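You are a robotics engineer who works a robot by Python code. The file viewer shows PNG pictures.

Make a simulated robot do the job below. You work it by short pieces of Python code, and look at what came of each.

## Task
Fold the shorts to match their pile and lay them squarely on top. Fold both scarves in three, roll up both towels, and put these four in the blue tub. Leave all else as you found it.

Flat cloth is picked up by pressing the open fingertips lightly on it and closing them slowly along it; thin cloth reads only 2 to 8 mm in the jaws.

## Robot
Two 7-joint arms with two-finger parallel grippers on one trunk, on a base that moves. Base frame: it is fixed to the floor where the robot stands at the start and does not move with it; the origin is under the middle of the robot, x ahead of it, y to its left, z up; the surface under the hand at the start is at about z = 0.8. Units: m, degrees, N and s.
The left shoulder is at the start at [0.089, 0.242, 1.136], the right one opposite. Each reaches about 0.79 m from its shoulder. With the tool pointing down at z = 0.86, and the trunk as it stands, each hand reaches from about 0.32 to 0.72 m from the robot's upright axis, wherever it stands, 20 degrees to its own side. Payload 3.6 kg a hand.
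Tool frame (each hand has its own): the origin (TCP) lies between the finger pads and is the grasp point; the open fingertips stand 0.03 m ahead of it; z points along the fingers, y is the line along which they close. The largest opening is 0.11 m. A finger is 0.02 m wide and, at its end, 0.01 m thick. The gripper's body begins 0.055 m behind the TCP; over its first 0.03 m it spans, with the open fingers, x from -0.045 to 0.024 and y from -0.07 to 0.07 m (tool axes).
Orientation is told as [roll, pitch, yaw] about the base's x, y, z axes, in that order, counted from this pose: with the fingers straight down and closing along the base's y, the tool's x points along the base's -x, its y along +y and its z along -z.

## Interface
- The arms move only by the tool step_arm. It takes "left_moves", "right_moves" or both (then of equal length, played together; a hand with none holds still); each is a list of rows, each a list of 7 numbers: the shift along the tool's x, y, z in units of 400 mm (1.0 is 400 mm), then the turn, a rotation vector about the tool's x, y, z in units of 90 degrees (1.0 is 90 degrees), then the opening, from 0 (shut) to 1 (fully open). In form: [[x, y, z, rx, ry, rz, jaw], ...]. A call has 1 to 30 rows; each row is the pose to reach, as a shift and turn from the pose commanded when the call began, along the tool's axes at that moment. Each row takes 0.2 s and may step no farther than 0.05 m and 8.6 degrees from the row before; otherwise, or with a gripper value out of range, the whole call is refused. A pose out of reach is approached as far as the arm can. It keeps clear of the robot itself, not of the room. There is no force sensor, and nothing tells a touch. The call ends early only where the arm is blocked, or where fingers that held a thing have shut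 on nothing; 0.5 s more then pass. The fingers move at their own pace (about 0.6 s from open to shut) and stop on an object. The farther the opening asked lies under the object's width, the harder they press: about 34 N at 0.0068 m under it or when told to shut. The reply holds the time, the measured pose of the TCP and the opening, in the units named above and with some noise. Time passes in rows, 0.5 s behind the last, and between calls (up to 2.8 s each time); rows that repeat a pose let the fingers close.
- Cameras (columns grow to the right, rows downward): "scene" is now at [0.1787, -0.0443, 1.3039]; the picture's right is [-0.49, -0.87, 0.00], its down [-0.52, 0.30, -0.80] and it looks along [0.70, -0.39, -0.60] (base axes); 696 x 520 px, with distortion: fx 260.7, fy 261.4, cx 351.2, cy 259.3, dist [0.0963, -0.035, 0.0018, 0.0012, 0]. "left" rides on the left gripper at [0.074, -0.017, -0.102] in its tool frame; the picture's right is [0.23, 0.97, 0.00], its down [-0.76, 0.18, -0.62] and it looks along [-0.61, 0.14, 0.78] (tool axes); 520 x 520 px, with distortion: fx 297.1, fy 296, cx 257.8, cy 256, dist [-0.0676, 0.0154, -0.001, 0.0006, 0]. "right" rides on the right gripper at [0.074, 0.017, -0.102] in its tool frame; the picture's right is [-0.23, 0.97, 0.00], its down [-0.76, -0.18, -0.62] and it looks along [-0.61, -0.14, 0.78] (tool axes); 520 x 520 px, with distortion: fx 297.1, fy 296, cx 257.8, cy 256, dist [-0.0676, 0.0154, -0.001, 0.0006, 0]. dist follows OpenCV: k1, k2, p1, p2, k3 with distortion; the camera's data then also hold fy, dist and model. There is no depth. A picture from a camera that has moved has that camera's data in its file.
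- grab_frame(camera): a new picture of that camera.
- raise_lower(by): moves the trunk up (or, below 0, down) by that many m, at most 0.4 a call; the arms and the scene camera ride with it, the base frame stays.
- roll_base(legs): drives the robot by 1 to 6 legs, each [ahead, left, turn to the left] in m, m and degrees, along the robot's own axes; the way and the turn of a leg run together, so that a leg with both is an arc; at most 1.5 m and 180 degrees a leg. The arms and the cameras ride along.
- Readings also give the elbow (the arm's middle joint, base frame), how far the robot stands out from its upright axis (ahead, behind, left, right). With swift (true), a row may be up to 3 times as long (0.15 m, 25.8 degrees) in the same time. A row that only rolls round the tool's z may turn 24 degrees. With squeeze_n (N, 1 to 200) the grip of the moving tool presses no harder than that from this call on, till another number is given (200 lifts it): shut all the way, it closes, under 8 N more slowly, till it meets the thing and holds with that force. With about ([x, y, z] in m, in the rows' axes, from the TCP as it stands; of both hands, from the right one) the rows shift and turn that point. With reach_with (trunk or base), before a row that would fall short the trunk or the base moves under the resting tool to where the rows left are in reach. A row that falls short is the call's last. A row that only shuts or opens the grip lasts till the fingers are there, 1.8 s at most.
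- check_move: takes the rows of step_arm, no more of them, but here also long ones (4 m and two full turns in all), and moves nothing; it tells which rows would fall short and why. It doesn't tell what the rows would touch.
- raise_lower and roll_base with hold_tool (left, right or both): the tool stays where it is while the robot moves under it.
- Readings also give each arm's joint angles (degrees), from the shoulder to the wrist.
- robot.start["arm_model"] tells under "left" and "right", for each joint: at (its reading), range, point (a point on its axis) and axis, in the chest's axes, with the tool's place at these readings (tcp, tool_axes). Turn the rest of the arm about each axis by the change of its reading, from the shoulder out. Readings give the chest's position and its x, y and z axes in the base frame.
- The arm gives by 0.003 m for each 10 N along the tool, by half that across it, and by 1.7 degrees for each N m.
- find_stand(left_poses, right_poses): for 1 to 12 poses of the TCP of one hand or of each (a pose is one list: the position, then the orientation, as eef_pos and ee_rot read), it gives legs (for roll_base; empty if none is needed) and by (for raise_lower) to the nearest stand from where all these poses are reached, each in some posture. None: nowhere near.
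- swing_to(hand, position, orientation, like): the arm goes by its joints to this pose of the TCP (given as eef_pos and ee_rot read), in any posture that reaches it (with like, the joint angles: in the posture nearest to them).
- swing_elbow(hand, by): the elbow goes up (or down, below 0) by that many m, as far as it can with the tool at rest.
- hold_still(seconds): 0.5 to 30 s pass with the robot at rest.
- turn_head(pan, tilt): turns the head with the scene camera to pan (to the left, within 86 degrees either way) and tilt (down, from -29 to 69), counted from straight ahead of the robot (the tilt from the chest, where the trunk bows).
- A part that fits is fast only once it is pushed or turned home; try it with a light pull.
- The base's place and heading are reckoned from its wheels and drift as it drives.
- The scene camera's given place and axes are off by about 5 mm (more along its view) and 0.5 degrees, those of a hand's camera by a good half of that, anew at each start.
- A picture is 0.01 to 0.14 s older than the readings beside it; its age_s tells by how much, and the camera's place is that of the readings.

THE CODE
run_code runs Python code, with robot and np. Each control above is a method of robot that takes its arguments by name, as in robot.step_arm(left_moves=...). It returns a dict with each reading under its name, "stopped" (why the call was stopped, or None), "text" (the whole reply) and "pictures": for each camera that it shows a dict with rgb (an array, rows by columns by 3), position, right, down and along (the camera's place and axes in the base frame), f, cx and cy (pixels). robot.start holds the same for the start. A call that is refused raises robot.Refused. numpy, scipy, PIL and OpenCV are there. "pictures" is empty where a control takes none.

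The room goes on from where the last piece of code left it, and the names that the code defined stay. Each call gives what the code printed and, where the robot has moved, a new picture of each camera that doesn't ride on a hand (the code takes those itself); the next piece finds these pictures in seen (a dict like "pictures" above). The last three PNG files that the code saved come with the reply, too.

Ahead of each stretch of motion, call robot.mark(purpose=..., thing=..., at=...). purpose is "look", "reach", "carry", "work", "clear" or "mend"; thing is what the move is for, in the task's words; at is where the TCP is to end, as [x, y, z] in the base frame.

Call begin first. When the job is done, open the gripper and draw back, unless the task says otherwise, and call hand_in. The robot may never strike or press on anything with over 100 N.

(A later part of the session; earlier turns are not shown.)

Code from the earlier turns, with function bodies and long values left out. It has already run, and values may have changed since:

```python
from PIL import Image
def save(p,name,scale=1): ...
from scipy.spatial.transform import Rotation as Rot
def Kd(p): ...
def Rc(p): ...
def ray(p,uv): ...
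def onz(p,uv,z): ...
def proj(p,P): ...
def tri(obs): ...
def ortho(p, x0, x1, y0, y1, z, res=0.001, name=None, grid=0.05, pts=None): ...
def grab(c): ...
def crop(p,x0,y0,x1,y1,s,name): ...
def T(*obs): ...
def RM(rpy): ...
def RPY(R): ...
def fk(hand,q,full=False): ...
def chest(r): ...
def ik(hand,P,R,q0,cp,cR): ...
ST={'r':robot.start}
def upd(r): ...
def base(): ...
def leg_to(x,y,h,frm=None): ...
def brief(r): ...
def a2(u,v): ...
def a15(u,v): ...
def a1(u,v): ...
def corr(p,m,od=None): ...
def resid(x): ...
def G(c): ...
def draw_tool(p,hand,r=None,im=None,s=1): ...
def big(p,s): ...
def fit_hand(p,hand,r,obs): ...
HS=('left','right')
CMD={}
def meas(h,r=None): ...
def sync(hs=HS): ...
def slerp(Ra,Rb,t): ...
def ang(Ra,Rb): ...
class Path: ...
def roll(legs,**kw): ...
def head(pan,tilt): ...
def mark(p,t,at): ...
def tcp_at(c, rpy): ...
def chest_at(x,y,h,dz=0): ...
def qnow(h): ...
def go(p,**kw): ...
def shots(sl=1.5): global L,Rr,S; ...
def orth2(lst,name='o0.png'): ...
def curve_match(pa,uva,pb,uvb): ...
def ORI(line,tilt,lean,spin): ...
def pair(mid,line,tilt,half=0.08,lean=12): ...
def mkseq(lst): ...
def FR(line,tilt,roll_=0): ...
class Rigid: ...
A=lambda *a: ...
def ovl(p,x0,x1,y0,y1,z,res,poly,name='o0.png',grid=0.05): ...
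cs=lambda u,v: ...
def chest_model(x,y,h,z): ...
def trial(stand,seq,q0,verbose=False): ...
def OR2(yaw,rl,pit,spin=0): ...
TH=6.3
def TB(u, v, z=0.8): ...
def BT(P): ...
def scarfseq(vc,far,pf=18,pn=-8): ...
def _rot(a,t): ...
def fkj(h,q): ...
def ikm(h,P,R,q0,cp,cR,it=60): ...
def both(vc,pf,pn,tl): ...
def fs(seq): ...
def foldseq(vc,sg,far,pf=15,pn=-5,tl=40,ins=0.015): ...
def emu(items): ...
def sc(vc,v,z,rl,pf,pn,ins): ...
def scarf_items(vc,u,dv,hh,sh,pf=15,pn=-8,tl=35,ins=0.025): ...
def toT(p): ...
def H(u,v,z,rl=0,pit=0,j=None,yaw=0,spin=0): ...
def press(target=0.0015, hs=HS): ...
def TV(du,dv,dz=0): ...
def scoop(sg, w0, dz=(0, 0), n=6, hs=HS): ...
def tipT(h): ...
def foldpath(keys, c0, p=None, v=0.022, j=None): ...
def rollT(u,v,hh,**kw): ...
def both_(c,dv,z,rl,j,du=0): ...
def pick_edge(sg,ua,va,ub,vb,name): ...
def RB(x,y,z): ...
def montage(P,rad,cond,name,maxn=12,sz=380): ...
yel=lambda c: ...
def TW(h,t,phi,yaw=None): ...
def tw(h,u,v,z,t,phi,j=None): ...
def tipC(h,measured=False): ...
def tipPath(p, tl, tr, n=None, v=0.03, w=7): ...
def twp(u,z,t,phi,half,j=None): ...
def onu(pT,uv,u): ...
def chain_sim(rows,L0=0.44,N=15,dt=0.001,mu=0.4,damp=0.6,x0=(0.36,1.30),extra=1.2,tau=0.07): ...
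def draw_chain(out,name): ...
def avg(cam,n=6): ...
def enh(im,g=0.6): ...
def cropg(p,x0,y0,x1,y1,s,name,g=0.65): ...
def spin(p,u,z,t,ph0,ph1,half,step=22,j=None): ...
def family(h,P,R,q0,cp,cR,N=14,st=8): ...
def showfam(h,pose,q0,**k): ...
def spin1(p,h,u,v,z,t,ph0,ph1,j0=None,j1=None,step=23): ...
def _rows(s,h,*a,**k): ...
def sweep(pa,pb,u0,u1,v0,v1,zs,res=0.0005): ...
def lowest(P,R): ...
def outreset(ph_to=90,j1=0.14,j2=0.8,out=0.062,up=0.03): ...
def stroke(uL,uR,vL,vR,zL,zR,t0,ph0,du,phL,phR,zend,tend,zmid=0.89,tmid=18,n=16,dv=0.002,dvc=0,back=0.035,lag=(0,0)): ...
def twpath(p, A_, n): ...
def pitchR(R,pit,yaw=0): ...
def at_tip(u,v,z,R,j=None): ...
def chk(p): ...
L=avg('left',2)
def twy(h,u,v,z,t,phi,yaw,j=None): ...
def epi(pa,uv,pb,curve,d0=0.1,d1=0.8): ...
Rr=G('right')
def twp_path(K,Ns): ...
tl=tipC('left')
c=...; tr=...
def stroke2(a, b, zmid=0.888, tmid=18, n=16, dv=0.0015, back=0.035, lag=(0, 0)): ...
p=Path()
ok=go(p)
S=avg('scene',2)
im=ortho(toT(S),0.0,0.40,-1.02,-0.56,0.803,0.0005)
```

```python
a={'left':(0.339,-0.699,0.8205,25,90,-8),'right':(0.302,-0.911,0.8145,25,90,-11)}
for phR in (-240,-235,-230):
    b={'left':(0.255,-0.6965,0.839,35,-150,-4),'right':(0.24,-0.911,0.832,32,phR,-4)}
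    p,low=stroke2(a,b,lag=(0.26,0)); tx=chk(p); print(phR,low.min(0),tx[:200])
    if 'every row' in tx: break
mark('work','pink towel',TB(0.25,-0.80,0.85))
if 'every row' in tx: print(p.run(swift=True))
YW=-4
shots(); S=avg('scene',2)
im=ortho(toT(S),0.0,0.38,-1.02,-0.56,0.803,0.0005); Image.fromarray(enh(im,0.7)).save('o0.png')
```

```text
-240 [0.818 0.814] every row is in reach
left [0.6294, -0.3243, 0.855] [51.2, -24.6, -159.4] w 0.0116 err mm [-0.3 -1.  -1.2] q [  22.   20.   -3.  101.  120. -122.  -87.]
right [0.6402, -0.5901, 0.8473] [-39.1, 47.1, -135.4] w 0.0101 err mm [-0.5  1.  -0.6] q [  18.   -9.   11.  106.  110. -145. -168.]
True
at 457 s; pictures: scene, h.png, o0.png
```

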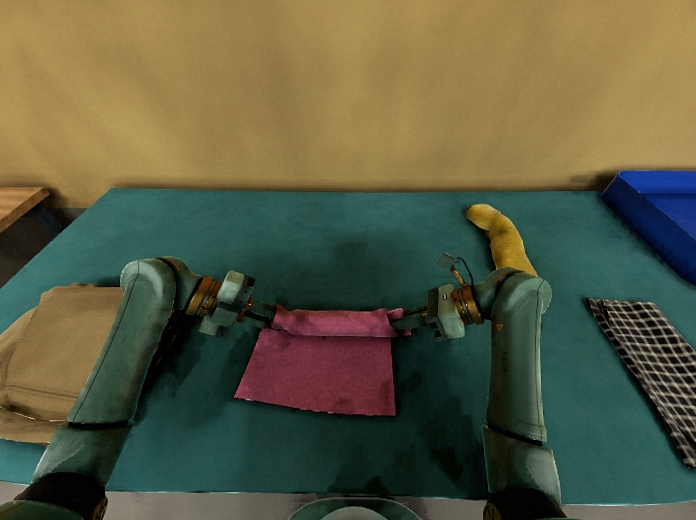

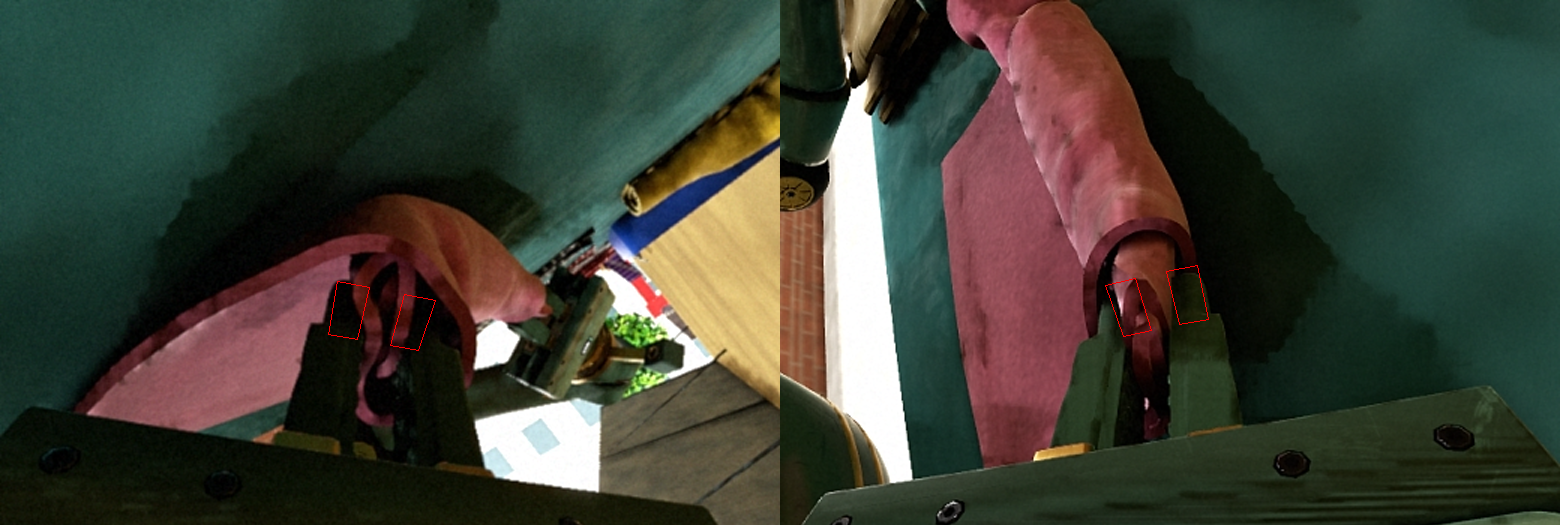

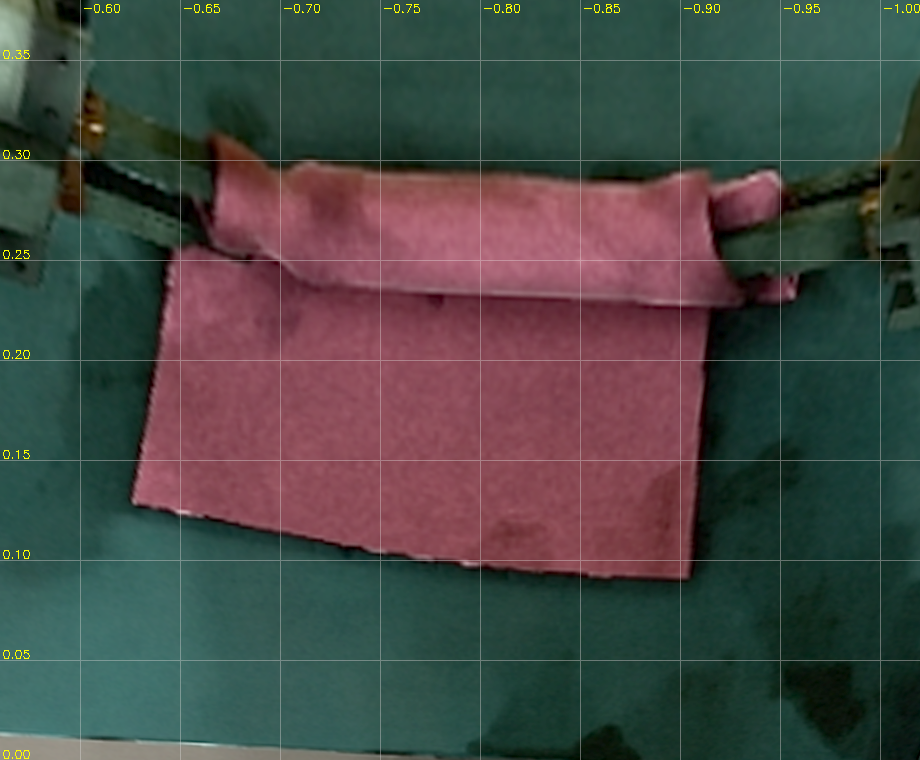

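```python
mark('reach','pink towel',TB(0.24,-0.92,0.83))
c=CMD['right']; tr=tipC('right')
p=Path().to(r=(c[0]+TV(0,0,-0.001),c[1],0.2),n=2)
p.to(r=(c[0]+TV(-0.002,-0.04,0.016),c[1],0.22),n=2)
tipPath(p,None,tw('right',tr[0]-0.003,tr[1]-0.068,0.862,34,-240,0.24),n=2)
spin1(p,'right',tr[0]-0.003,tr[1]-0.068,0.862,34,-240,90,0.24,0.76,step=23.7)
print(len(p),min(lowest(*x[:2]) for x in p.p['right']),go(p))
shots(); S=avg('scene',2)
im=ortho(toT(Rr),0.16,0.34,-1.0,-0.78,0.816,0.00025); Image.fromarray(enh(im,0.7)).save('o.png')
```

```text
right [0.6455, -0.6587, 0.8783] [-0.4, 56.0, -88.1] w 0.0832 err mm [ 0.3 -0.3 -0.5] q [ 30.  51. -33. 109. 121. -74. 138.]
20 0.8133120503237353 True
at 462 s; pictures: scene, h.png, o.png
```

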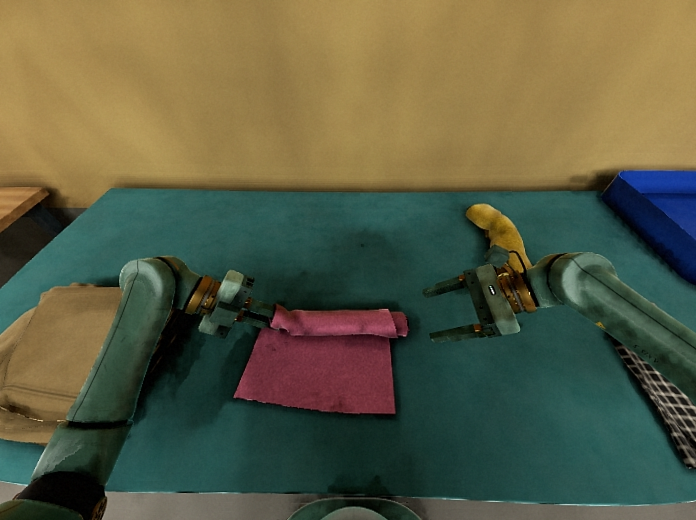

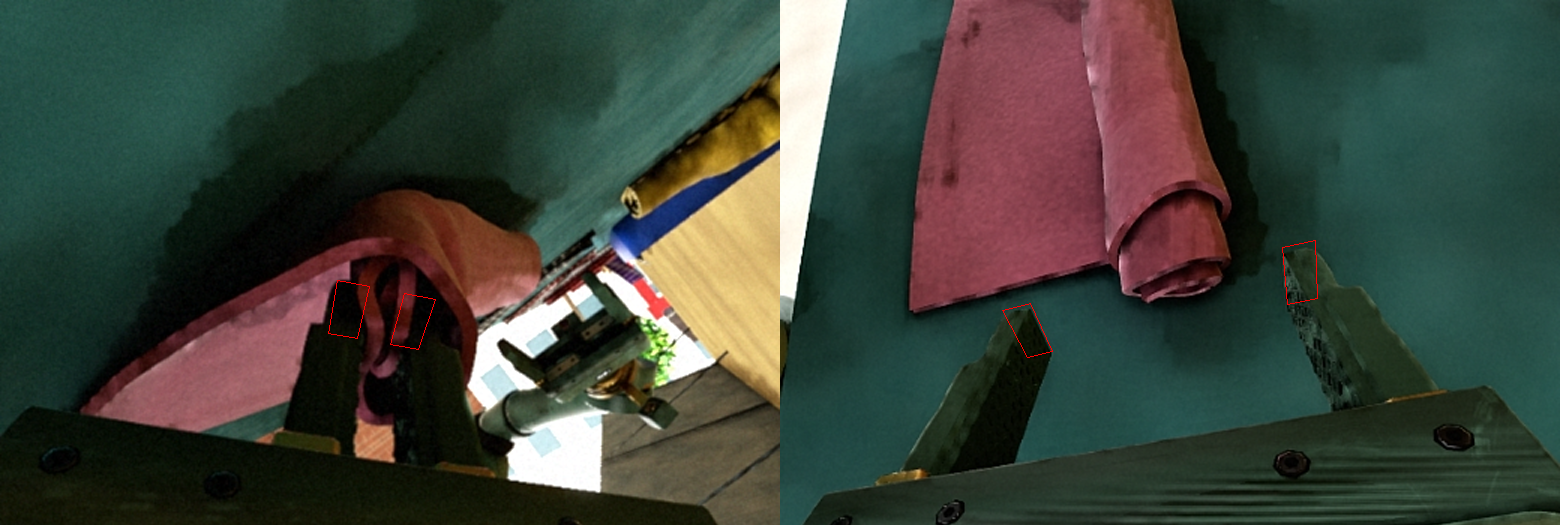

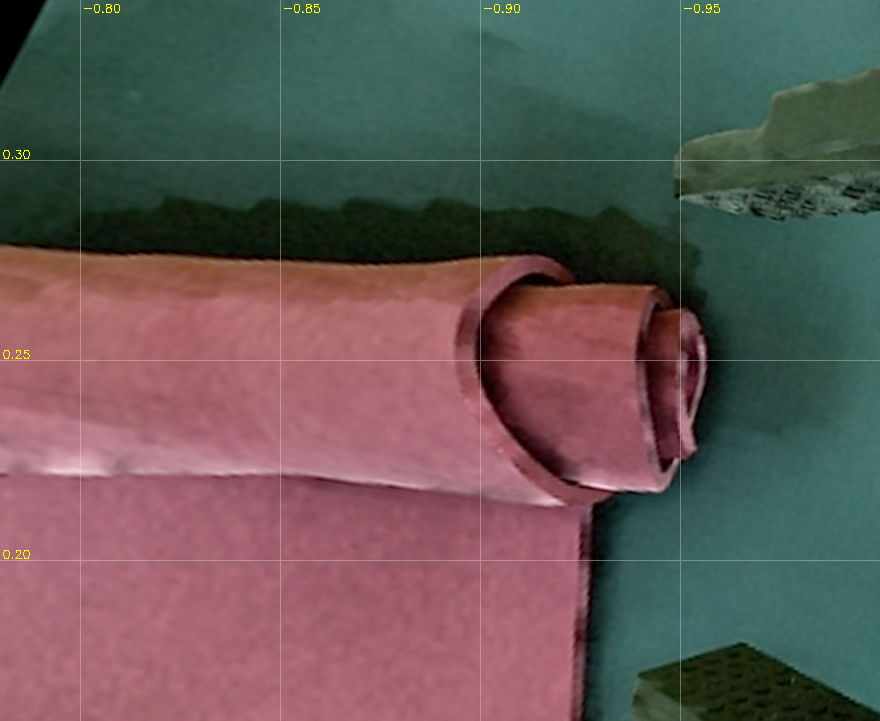

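```python
YW=-2
p=Path()
tipPath(p,None,tw('right',0.245,-0.925,0.842,28,90,0.72),v=0.025)
tipPath(p,None,tw('right',0.245,-0.899,0.818,25,90,0.72),n=2)
tipPath(p,None,tw('right',0.247,-0.899,0.818,25,90,0.13),n=4)
mark('reach','pink towel',TB(0.25,-0.67,0.83))
c=CMD['left']; tl=tipC('left')
p.to(l=(c[0]-[0,0,0.001],c[1],0.17),n=2)
p.to(l=(c[0]+TV(0.002,0.04,0.010),c[1],0.17),n=3)
tipPath(p,tw('left',tl[0]+0.003,tl[1]+0.068,0.864,34,-150,0.17),None,n=2)
spin1(p,'left',tl[0]+0.003,tl[1]+0.068,0.864,34,-150,90,0.17,0.78,step=23.5)
print(len(p),[min(lowest(*x[:2]) for x in p.p[h]) for h in HS],go(p))
shots(); S=avg('scene',2)
im=ortho(toT(S),0.05,0.33,-1.02,-0.56,0.803,0.0005); Image.fromarray(enh(im,0.7)).save('o0.png')
im=ortho(toT(L),0.16,0.34,-0.82,-0.60,0.82,0.00025); Image.fromarray(enh(im,0.7)).save('o.png')
```

```text
left [0.6258, -0.255, 0.8796] [0.6, 56.1, 94.9] w 0.0856 err mm [ 1.4  0.1 -1.2] q [ 39.  62. -44. 100. 140. -75. 122.]
right [0.6473, -0.5786, 0.8303] [0.4, 65.2, -85.2] w 0.0183 err mm [ 0.1 -0.  -0.4] q [ 28.  35. -36.  98. 118. -71. 128.]
27 [np.float64(0.8272657189642354), np.float64(0.8131387018313101)] True
at 469 s; pictures: scene, h.png, o0.png, o.png
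```

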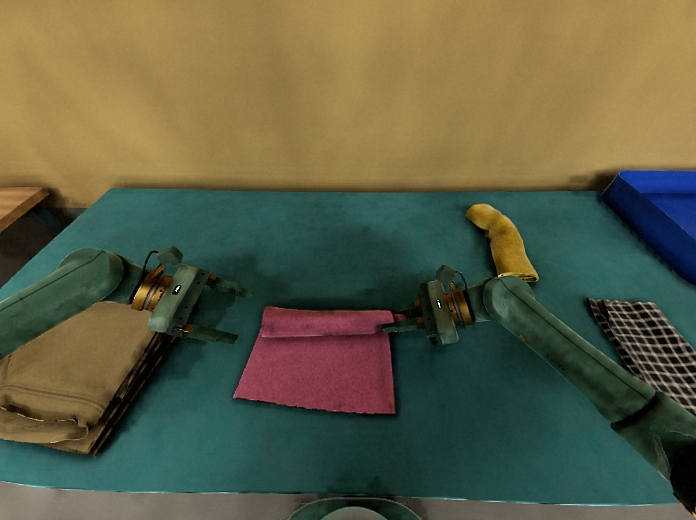

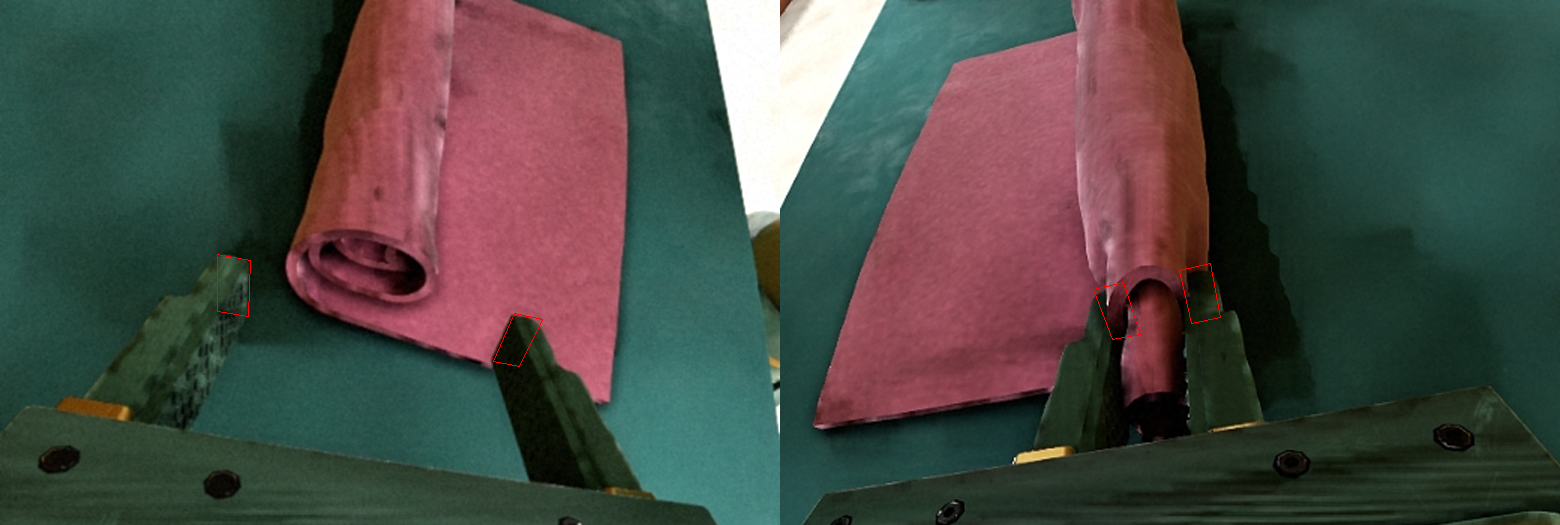

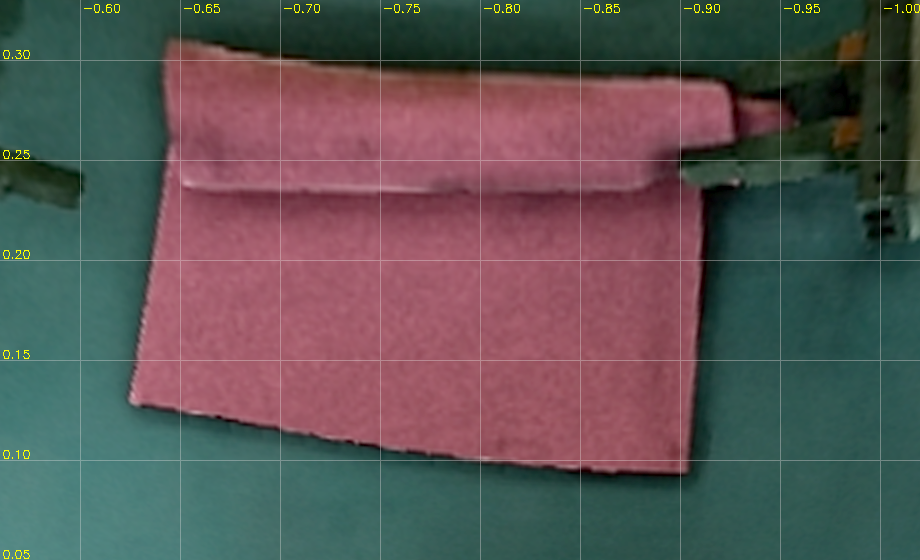

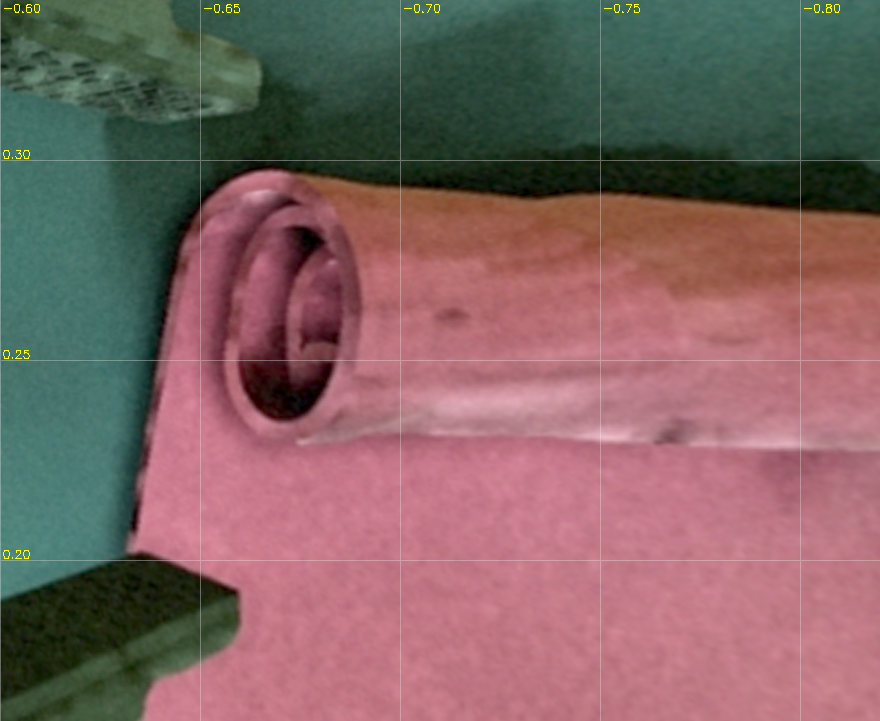

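```python
YW=-3
p=Path()
tipPath(p,tw('left',0.263,-0.668,0.846,28,90,0.78),None,v=0.025)
tipPath(p,tw('left',0.263,-0.686,0.824,25,90,0.76),None,n=2)
tipPath(p,tw('left',0.264,-0.686,0.824,25,90,0.13),None,n=4)
tipPath(p,tw('left',0.264,-0.686,0.824,25,90,0.13),None,n=1)
ok=go(p)
a={'left':(0.264,-0.686,0.824,25,90,-3),'right':(0.247,-0.899,0.818,25,90,-2)}
for phR in (-236,-230):
    b={'left':(0.19,-0.692,0.84,34,-180,-1),'right':(0.186,-0.906,0.833,32,phR,-1)}
    p,low=stroke2(a,b,lag=(0.12,0),back=0.025,dv=0.0005,zmid=0.885); tx=chk(p); print(phR,low.min(0),tx[:200])
    if 'every row' in tx: break
mark('work','pink towel',TB(0.19,-0.80,0.85))
if ok and 'every row' in tx: print(p.run(swift=True))
YW=-1
shots(); S=avg('scene',2); cropg(S,210,280,450,430,5,'s.png',0.7)
```

```text
left [0.6381, -0.3114, 0.8382] [0.0, 65.5, 93.2] w 0.0165 err mm [ 1.  -0.7  1.5] q [ 36.  50. -45.  91. 141. -72. 113.]
-236 [0.816 0.813] every row is in reach
!! clock: 476.1
left_eef_pos: [0.539, -0.3264, 0.8938]
left_ee_rot: [47.9, -57.6, -137.4]
left_width: 0.0152
left_joint angles: [1.8, 24.6, 5.7, 119.6, 129.8, -109.7, -56.9]
left_elbow: [0.2452, -0.147, 0.882]
right_eef_pos: [0.5635, -0.5958, 0.8942]
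right_ee_rot: [-68.7, -12.1, -179.0]
right_width: 0.0159
right_joint angles: [5.4, 7.4, 2.1, 121.5, 121.2, -121.8, -98.9]
right_elbow: [0.3129, -0.8012, 0.8549]
left joints allow a turn about the tool's z of: [150.0, -280.0]
right joints allow a turn about the tool's z of: [350.0, -80.0]
trunk travel left (down, up): [-0.282, 0.481]
robot x, y, heading: [0.2036, -0.5259, 4.5]
stands out: [0.45, 0.32, 0.44, 0.34]
chest position: [0.2641, -0.5208, 1.1686]
chest axes: [[0.9833, 0.0779, -0.1647], [-0.079, 0.9969, 0.0], [0.1642, 0.0131, 0.9863]]
head pan, tilt: [0.0, 48.0]
stopped in row 13 (left hand): the held thing left the tool; the commanded pose is now the measured one
False
at 476 s; pictures: scene, h.png, s.png
```

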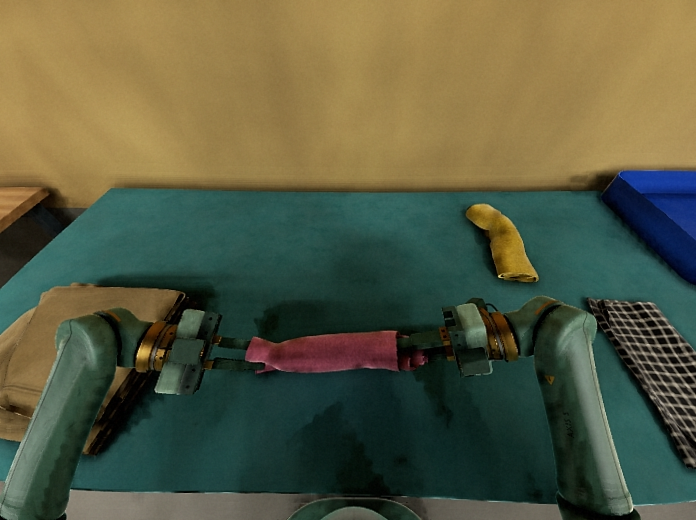

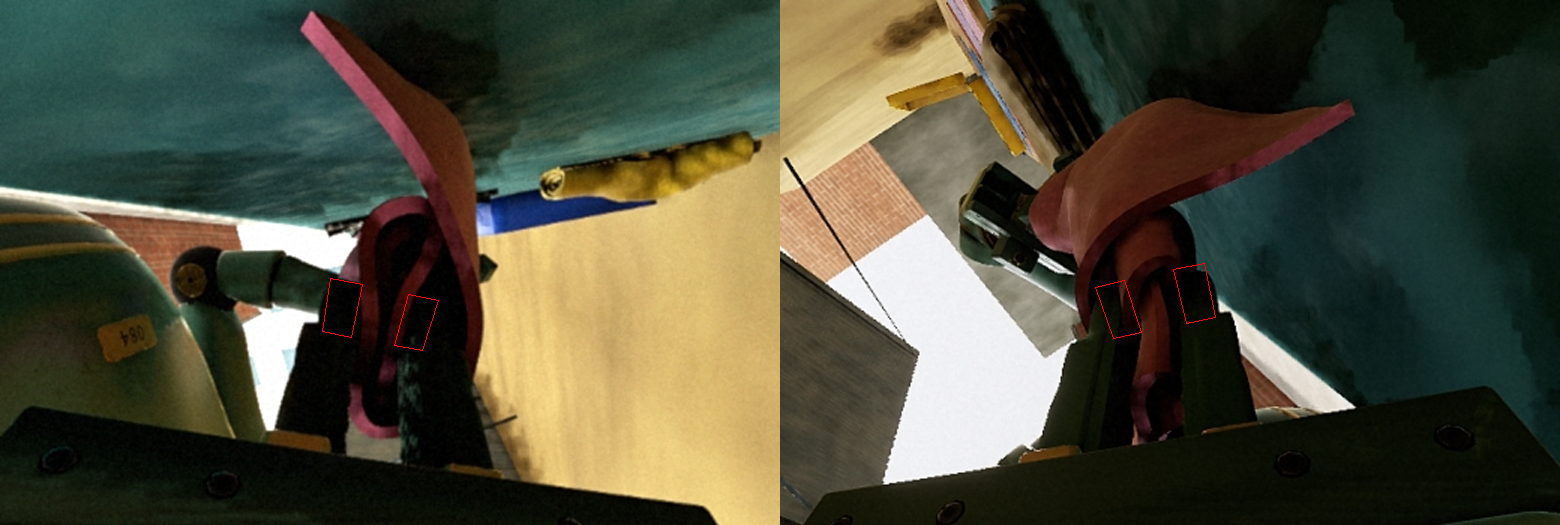

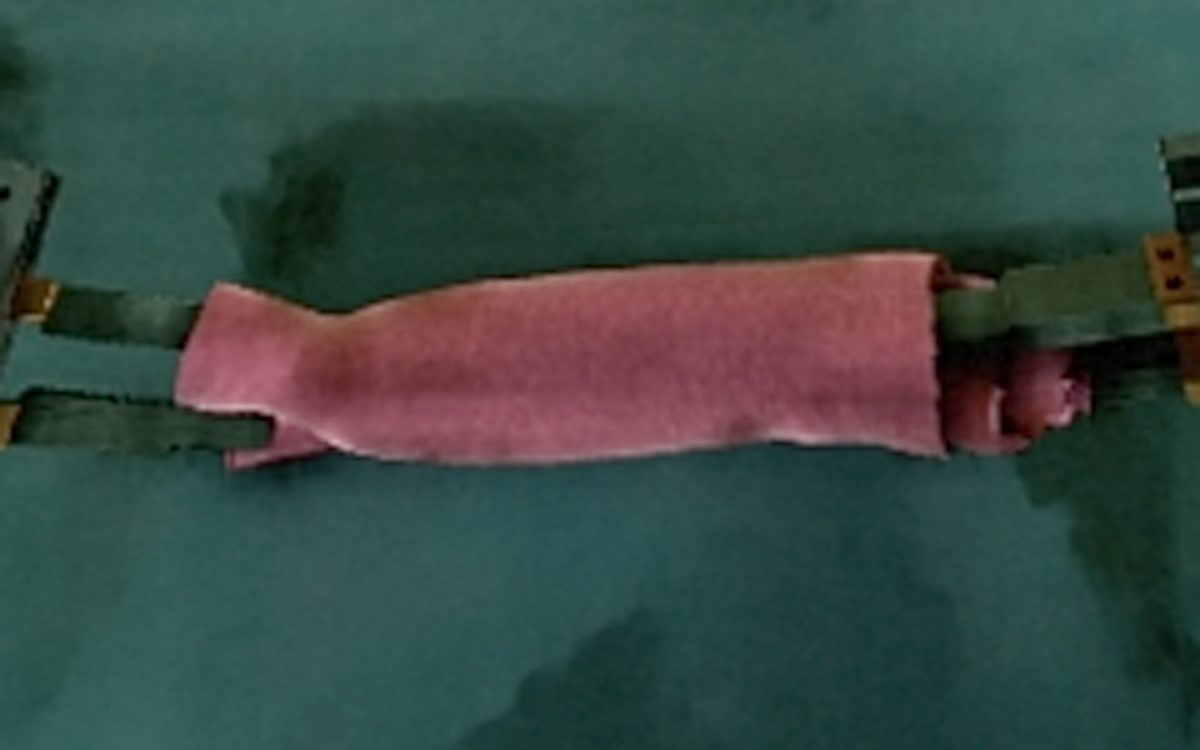

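```python
def getTW(h):
    P,R,_=CMD[h]; s=1 if h=='left' else -1; t=np.degrees(np.arcsin(-R[2,2])); zt_=Rot.from_euler('z',-TH,degrees=True).apply(R[:,2])
    yaw=np.degrees(np.arctan2(s*zt_[0],-s*zt_[1])); D=TW(h,t,0,yaw).T@R; ph=-s*np.degrees(np.arctan2(D[1,0],D[0,0])); return np.r_[tipC(h),t,ph,yaw]
gl,gr=getTW('left'),getTW('right'); print(gl,gr)
p=Path(); N=5
for i in range(1,N+1):
    s=i/N; k=np.sin(s*np.pi/2)
    p.to(l=twy('left',gl[0]+0.035*k,gl[1]-0.002*s,gl[2]+(0.834-gl[2])*s,gl[3]+(39-gl[3])*s,gl[4]-18*s,gl[5],0.07),r=twy('right',gr[0]+0.035*k,gr[1]+0.002*s,gr[2]+(0.83-gr[2])*s,gr[3]+(36-gr[3])*s,gr[4]-18*s,gr[5],0.1),n=1)
print([min(lowest(*x[:2]) for x in p.p[h]) for h in HS],go(p))
shots(); S=avg('scene',2); cropg(S,210,280,450,430,5,'s.png',0.7)
```

```text
[   0.1657   -0.6916    0.883    21.0531 -115.2144   -1.0403] [   0.1613   -0.9061    0.8835   20.8045 -167.0418   -0.6278]
left [0.5744, -0.3292, 0.854] [40.2, -34.3, -140.7] w 0.0113 err mm [-0.   0.   1.1] q [  10.   23.   -2.  117.  114. -118.  -66.]
right [0.5979, -0.5863, 0.8478] [-54.1, 4.2, -171.6] w 0.0146 err mm [ 0.2 -0.1  0.2] q [  12.    3.   -2.  115.  107. -130. -115.]
[np.float64(0.8221089389544168), np.float64(0.8203502223274723)] True
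at 478 s; pictures: scene, h.png, s.png
```

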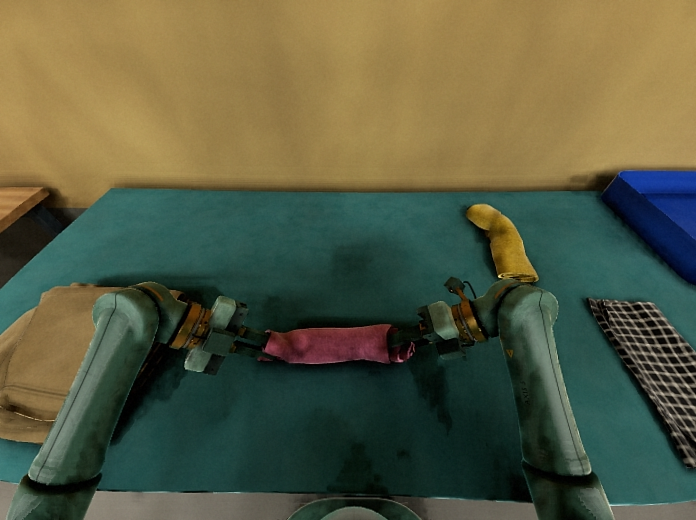

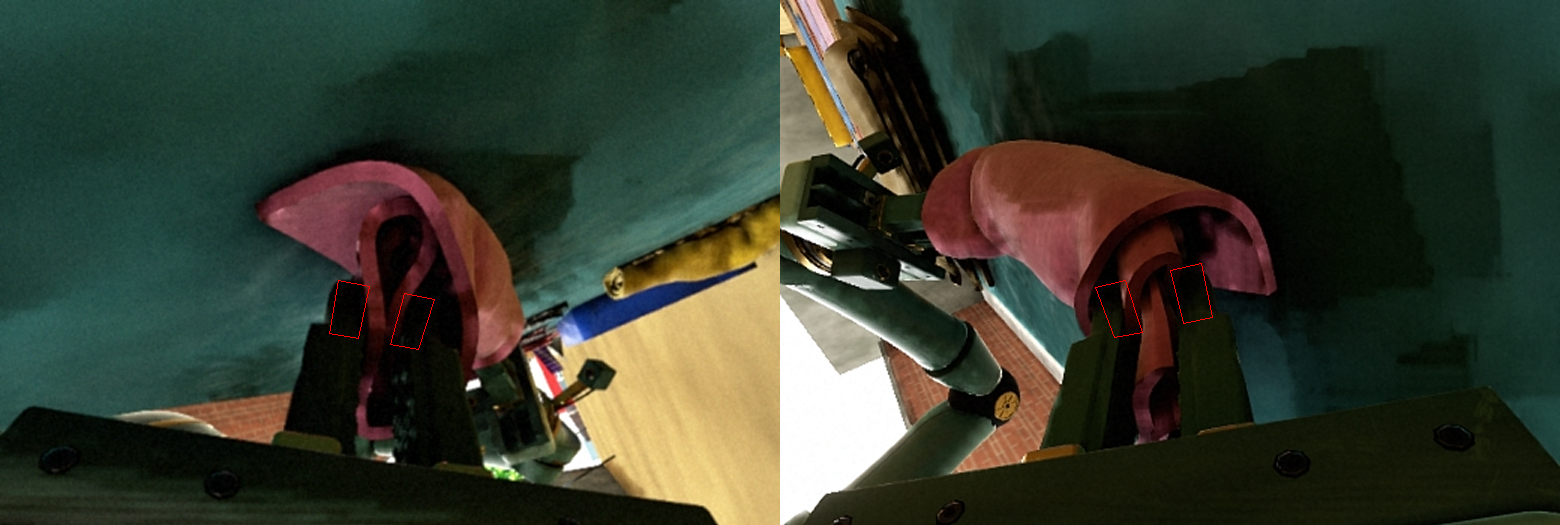

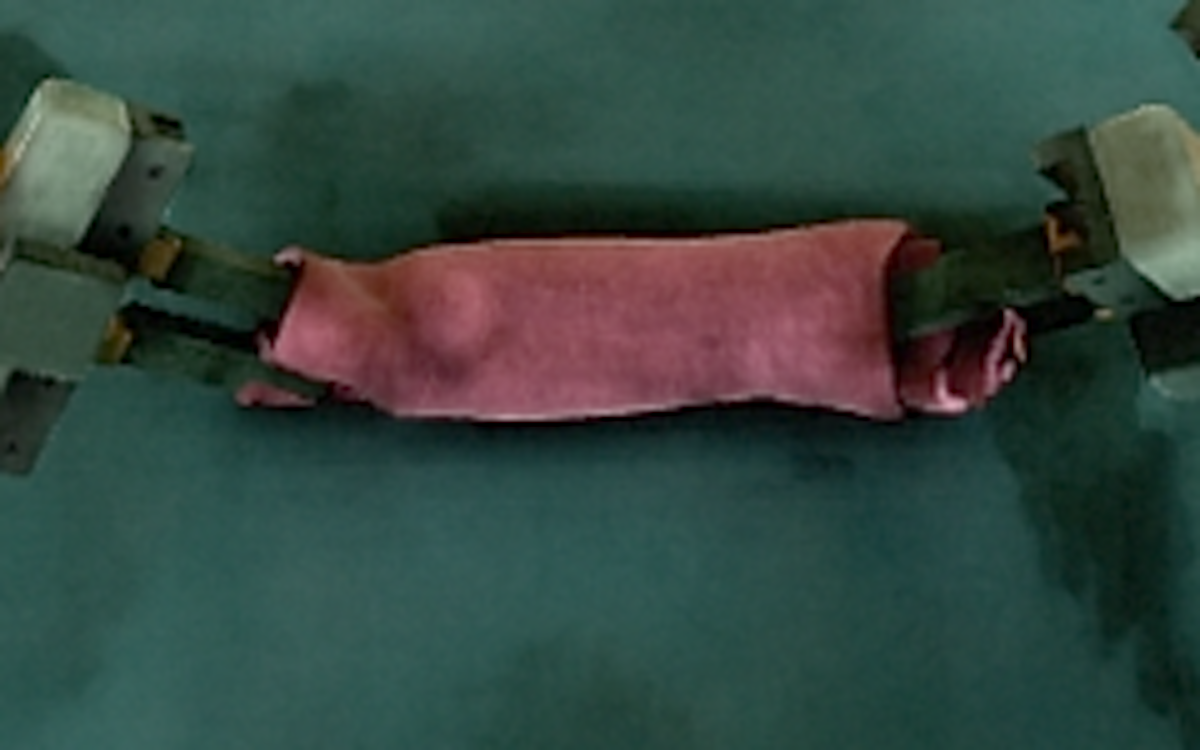

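```python
gl=getTW('left'); print(gl)
mark('reach','pink towel',TB(0.2,-0.79,0.835))
c=CMD['left']
p=Path().to(l=(c[0]-[0,0,0.002],c[1],0.22),n=2)
p.to(l=(c[0]+TV(0,0.042,0.012),c[1],0.24),n=3)
tipPath(p,twy('left',0.2,-0.64,0.885,50,-118,-1,0.5),None,n=3,)
tipPath(p,twy('left',0.2,-0.73,0.895,63,-98,-1,0.8),None,n=4)
tipPath(p,twy('left',0.2,-0.785,0.868,68,-90,-1,0.85),None,n=2)
print(go(p))
shots(); S=avg('scene',2); cropg(S,210,280,450,430,5,'s.png',0.7)
im=ortho(toT(L),0.1,0.3,-0.98,-0.62,0.825,0.0003); Image.fromarray(enh(im,0.7)).save('o.png')
```

```text
[   0.2007   -0.6936    0.834    39.     -133.2144   -1.0403]
left [0.5847, -0.4326, 0.8959] [0.1, -21.7, -84.8] w 0.094 err mm [-0.2 -0.5  0.1] q [  45.   27.  -48.  123.  103. -124.   24.]
True
at 482 s; pictures: scene, h.png, s.png, o.png
```

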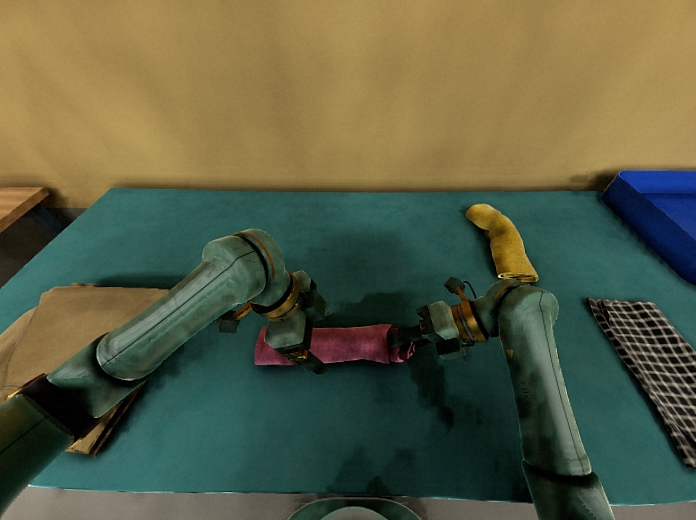

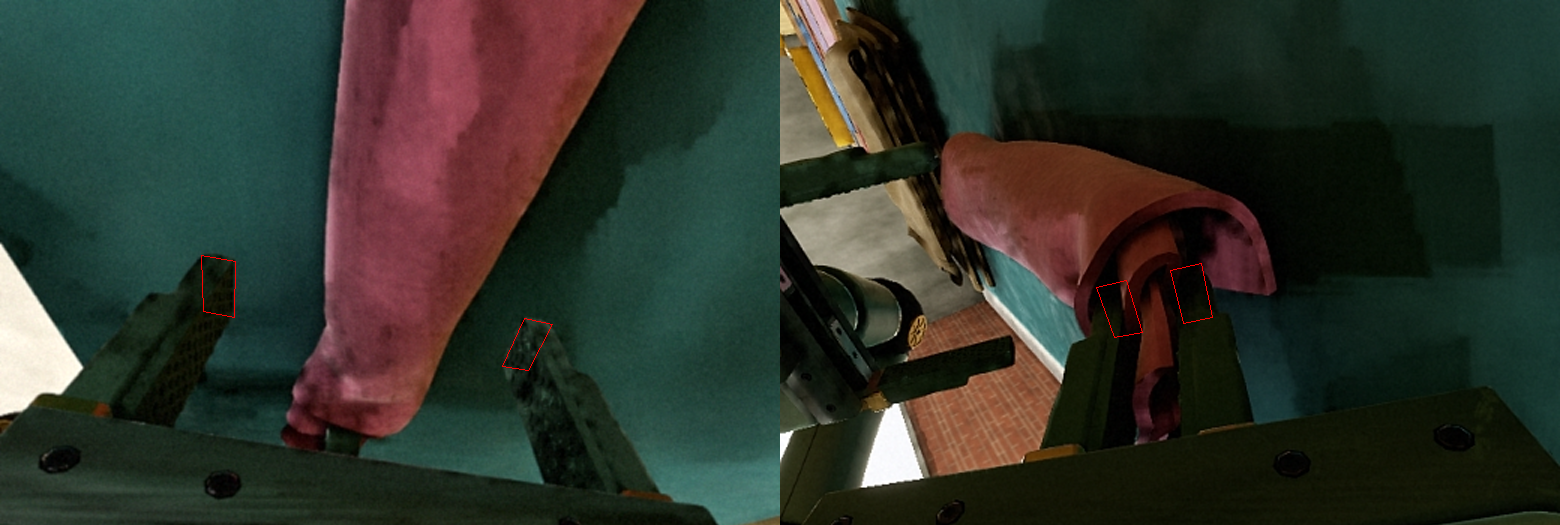

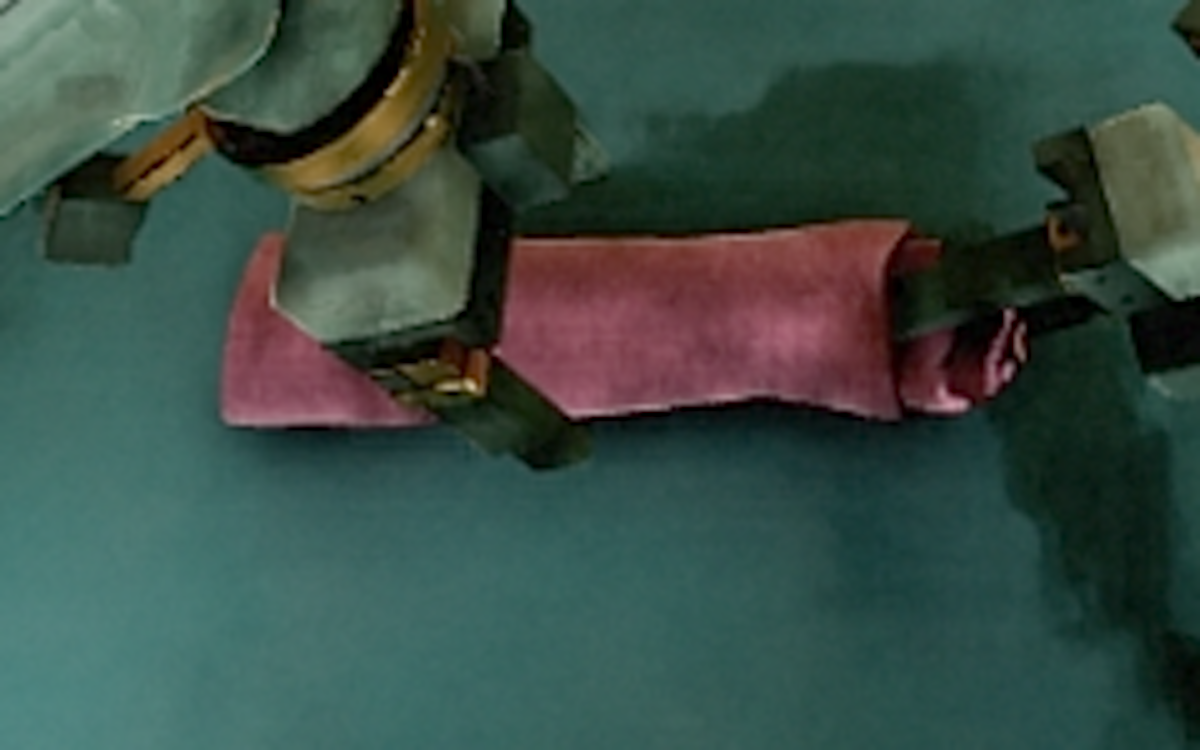

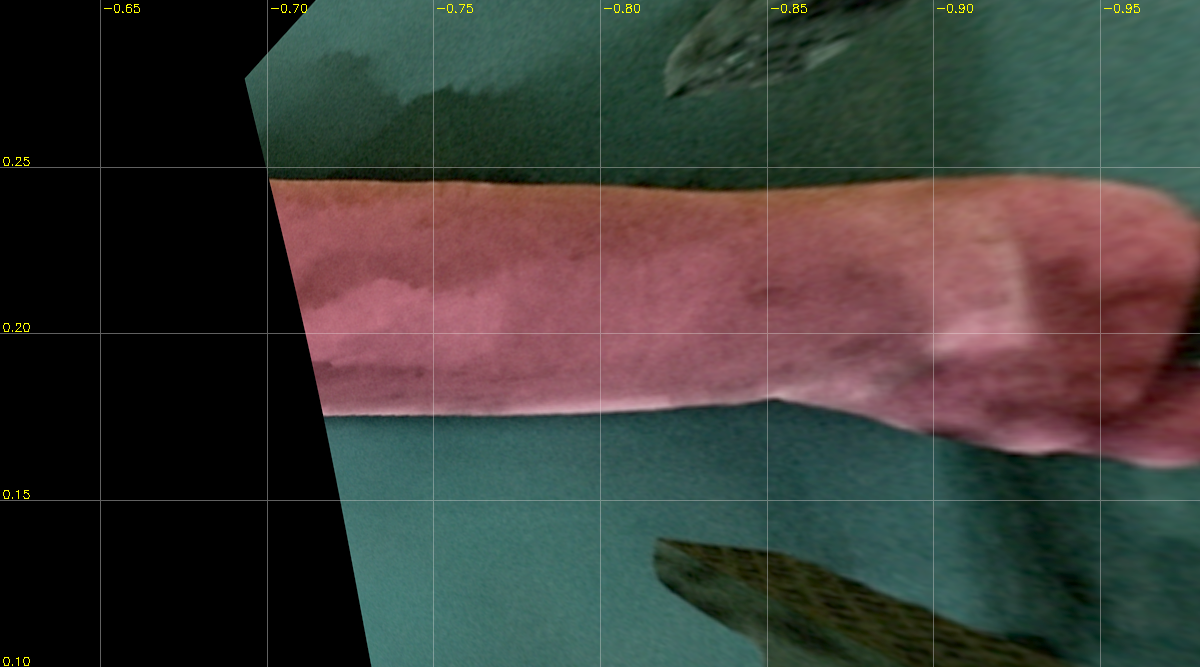

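```python
import inspect
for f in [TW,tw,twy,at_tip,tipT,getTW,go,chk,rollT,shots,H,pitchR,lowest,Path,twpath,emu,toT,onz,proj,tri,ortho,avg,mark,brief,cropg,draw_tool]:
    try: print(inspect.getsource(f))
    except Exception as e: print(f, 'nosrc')
shots()
brief(ST['r'])
print(tipT('left'),tipT('right'))
```

```text
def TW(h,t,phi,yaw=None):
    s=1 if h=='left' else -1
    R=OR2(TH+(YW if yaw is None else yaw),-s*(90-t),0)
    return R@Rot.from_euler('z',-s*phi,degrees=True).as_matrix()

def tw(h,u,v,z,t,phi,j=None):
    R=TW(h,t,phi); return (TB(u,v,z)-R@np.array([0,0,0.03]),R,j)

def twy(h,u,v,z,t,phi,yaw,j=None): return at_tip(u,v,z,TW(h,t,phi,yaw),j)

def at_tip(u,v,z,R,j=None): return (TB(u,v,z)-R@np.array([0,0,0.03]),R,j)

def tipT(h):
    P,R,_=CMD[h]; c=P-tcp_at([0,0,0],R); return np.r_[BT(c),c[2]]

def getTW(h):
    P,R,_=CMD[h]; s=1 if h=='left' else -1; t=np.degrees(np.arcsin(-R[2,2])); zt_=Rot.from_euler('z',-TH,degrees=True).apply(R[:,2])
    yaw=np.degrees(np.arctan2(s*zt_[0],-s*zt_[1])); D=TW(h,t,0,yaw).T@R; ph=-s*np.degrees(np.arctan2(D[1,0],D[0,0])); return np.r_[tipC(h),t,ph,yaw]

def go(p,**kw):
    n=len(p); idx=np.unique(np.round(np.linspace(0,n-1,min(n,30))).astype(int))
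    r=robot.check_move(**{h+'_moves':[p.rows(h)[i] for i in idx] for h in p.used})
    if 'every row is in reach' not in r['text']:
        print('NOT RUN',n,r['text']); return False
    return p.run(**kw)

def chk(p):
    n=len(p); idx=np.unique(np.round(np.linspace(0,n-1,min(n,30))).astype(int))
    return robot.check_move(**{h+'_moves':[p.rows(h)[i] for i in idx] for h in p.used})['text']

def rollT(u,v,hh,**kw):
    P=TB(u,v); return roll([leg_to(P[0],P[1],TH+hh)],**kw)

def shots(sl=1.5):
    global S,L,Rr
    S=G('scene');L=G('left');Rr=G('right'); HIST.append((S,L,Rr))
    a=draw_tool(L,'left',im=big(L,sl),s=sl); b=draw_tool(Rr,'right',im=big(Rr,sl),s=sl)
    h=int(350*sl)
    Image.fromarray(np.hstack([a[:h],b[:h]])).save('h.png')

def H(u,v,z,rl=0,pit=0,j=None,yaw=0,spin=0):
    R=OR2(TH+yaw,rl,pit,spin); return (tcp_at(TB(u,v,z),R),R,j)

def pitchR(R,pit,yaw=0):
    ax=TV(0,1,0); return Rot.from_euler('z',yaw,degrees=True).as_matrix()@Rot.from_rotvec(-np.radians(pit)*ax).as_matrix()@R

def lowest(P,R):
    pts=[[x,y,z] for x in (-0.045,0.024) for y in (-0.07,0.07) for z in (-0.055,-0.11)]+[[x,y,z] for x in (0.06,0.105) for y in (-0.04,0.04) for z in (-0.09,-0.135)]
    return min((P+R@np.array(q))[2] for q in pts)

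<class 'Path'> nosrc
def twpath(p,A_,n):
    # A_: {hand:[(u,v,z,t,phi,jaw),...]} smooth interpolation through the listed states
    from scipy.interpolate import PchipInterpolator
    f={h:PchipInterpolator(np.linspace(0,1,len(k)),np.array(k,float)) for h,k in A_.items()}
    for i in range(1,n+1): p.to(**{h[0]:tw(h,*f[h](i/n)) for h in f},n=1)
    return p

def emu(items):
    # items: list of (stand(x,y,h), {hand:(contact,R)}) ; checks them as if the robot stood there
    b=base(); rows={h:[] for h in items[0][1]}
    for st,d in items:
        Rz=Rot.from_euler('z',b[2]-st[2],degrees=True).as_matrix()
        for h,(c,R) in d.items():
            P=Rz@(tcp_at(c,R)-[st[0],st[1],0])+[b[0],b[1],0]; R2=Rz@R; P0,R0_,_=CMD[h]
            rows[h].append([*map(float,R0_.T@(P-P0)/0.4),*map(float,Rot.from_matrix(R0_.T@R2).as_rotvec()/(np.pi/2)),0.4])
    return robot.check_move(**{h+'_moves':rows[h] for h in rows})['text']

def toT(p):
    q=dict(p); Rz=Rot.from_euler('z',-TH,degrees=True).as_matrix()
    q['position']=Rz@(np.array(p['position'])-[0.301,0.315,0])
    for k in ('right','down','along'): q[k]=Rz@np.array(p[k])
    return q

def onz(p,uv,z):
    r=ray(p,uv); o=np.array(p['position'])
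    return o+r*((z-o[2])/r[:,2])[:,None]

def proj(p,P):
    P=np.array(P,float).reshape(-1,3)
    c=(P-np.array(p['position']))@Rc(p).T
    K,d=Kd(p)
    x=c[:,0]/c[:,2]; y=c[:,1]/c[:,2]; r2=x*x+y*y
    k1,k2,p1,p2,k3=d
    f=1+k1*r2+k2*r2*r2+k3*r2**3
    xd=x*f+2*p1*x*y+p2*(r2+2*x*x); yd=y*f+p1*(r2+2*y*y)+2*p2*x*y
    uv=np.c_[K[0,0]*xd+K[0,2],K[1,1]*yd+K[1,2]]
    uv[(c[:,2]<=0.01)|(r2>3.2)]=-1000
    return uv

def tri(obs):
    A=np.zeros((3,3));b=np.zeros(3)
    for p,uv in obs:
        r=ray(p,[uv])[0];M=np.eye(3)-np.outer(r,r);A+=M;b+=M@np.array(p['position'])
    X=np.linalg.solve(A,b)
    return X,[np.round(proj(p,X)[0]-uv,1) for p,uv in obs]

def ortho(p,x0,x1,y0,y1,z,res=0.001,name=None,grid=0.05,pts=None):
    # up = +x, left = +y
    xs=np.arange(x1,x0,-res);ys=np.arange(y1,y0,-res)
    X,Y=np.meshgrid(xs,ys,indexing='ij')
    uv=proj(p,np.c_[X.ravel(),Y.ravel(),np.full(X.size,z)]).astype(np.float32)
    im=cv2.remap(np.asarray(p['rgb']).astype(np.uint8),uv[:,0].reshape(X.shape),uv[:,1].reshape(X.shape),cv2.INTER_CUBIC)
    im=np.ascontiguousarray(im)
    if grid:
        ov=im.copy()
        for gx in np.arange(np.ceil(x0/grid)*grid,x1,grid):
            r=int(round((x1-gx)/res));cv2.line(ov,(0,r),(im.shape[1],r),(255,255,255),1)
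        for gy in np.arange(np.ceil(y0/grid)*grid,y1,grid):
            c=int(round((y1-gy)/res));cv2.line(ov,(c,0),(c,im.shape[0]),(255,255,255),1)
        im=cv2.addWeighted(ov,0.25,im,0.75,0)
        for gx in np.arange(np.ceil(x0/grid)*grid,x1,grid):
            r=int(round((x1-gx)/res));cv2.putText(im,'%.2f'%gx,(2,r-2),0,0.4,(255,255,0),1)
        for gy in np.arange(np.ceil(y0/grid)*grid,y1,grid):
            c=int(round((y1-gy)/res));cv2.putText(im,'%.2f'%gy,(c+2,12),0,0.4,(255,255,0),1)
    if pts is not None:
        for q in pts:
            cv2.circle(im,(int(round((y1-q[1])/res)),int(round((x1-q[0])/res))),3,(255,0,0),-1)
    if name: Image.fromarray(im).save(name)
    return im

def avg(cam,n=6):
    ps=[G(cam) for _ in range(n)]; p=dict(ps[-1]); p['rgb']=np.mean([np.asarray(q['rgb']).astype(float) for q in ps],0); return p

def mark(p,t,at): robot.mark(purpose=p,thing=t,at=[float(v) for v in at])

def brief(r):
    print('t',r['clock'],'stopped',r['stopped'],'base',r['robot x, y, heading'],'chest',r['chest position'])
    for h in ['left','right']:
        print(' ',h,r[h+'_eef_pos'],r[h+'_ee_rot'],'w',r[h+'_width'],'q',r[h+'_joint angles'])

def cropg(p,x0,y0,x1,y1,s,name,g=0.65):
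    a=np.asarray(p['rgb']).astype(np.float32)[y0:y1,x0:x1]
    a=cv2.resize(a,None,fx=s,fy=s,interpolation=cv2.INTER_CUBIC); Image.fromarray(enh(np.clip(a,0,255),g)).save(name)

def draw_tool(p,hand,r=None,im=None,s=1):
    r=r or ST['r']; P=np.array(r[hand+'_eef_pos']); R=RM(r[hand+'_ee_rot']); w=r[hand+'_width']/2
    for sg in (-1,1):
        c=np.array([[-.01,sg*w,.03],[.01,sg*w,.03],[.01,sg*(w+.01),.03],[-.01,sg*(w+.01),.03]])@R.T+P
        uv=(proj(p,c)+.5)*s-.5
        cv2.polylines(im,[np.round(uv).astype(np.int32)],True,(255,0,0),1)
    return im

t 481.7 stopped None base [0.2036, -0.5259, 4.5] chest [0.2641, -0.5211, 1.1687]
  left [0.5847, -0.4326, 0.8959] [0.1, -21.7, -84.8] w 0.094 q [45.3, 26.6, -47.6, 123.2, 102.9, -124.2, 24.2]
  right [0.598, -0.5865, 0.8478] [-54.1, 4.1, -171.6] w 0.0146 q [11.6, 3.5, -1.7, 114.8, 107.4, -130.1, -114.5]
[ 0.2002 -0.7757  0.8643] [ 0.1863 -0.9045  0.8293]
at 482 s; pictures: h.png
```

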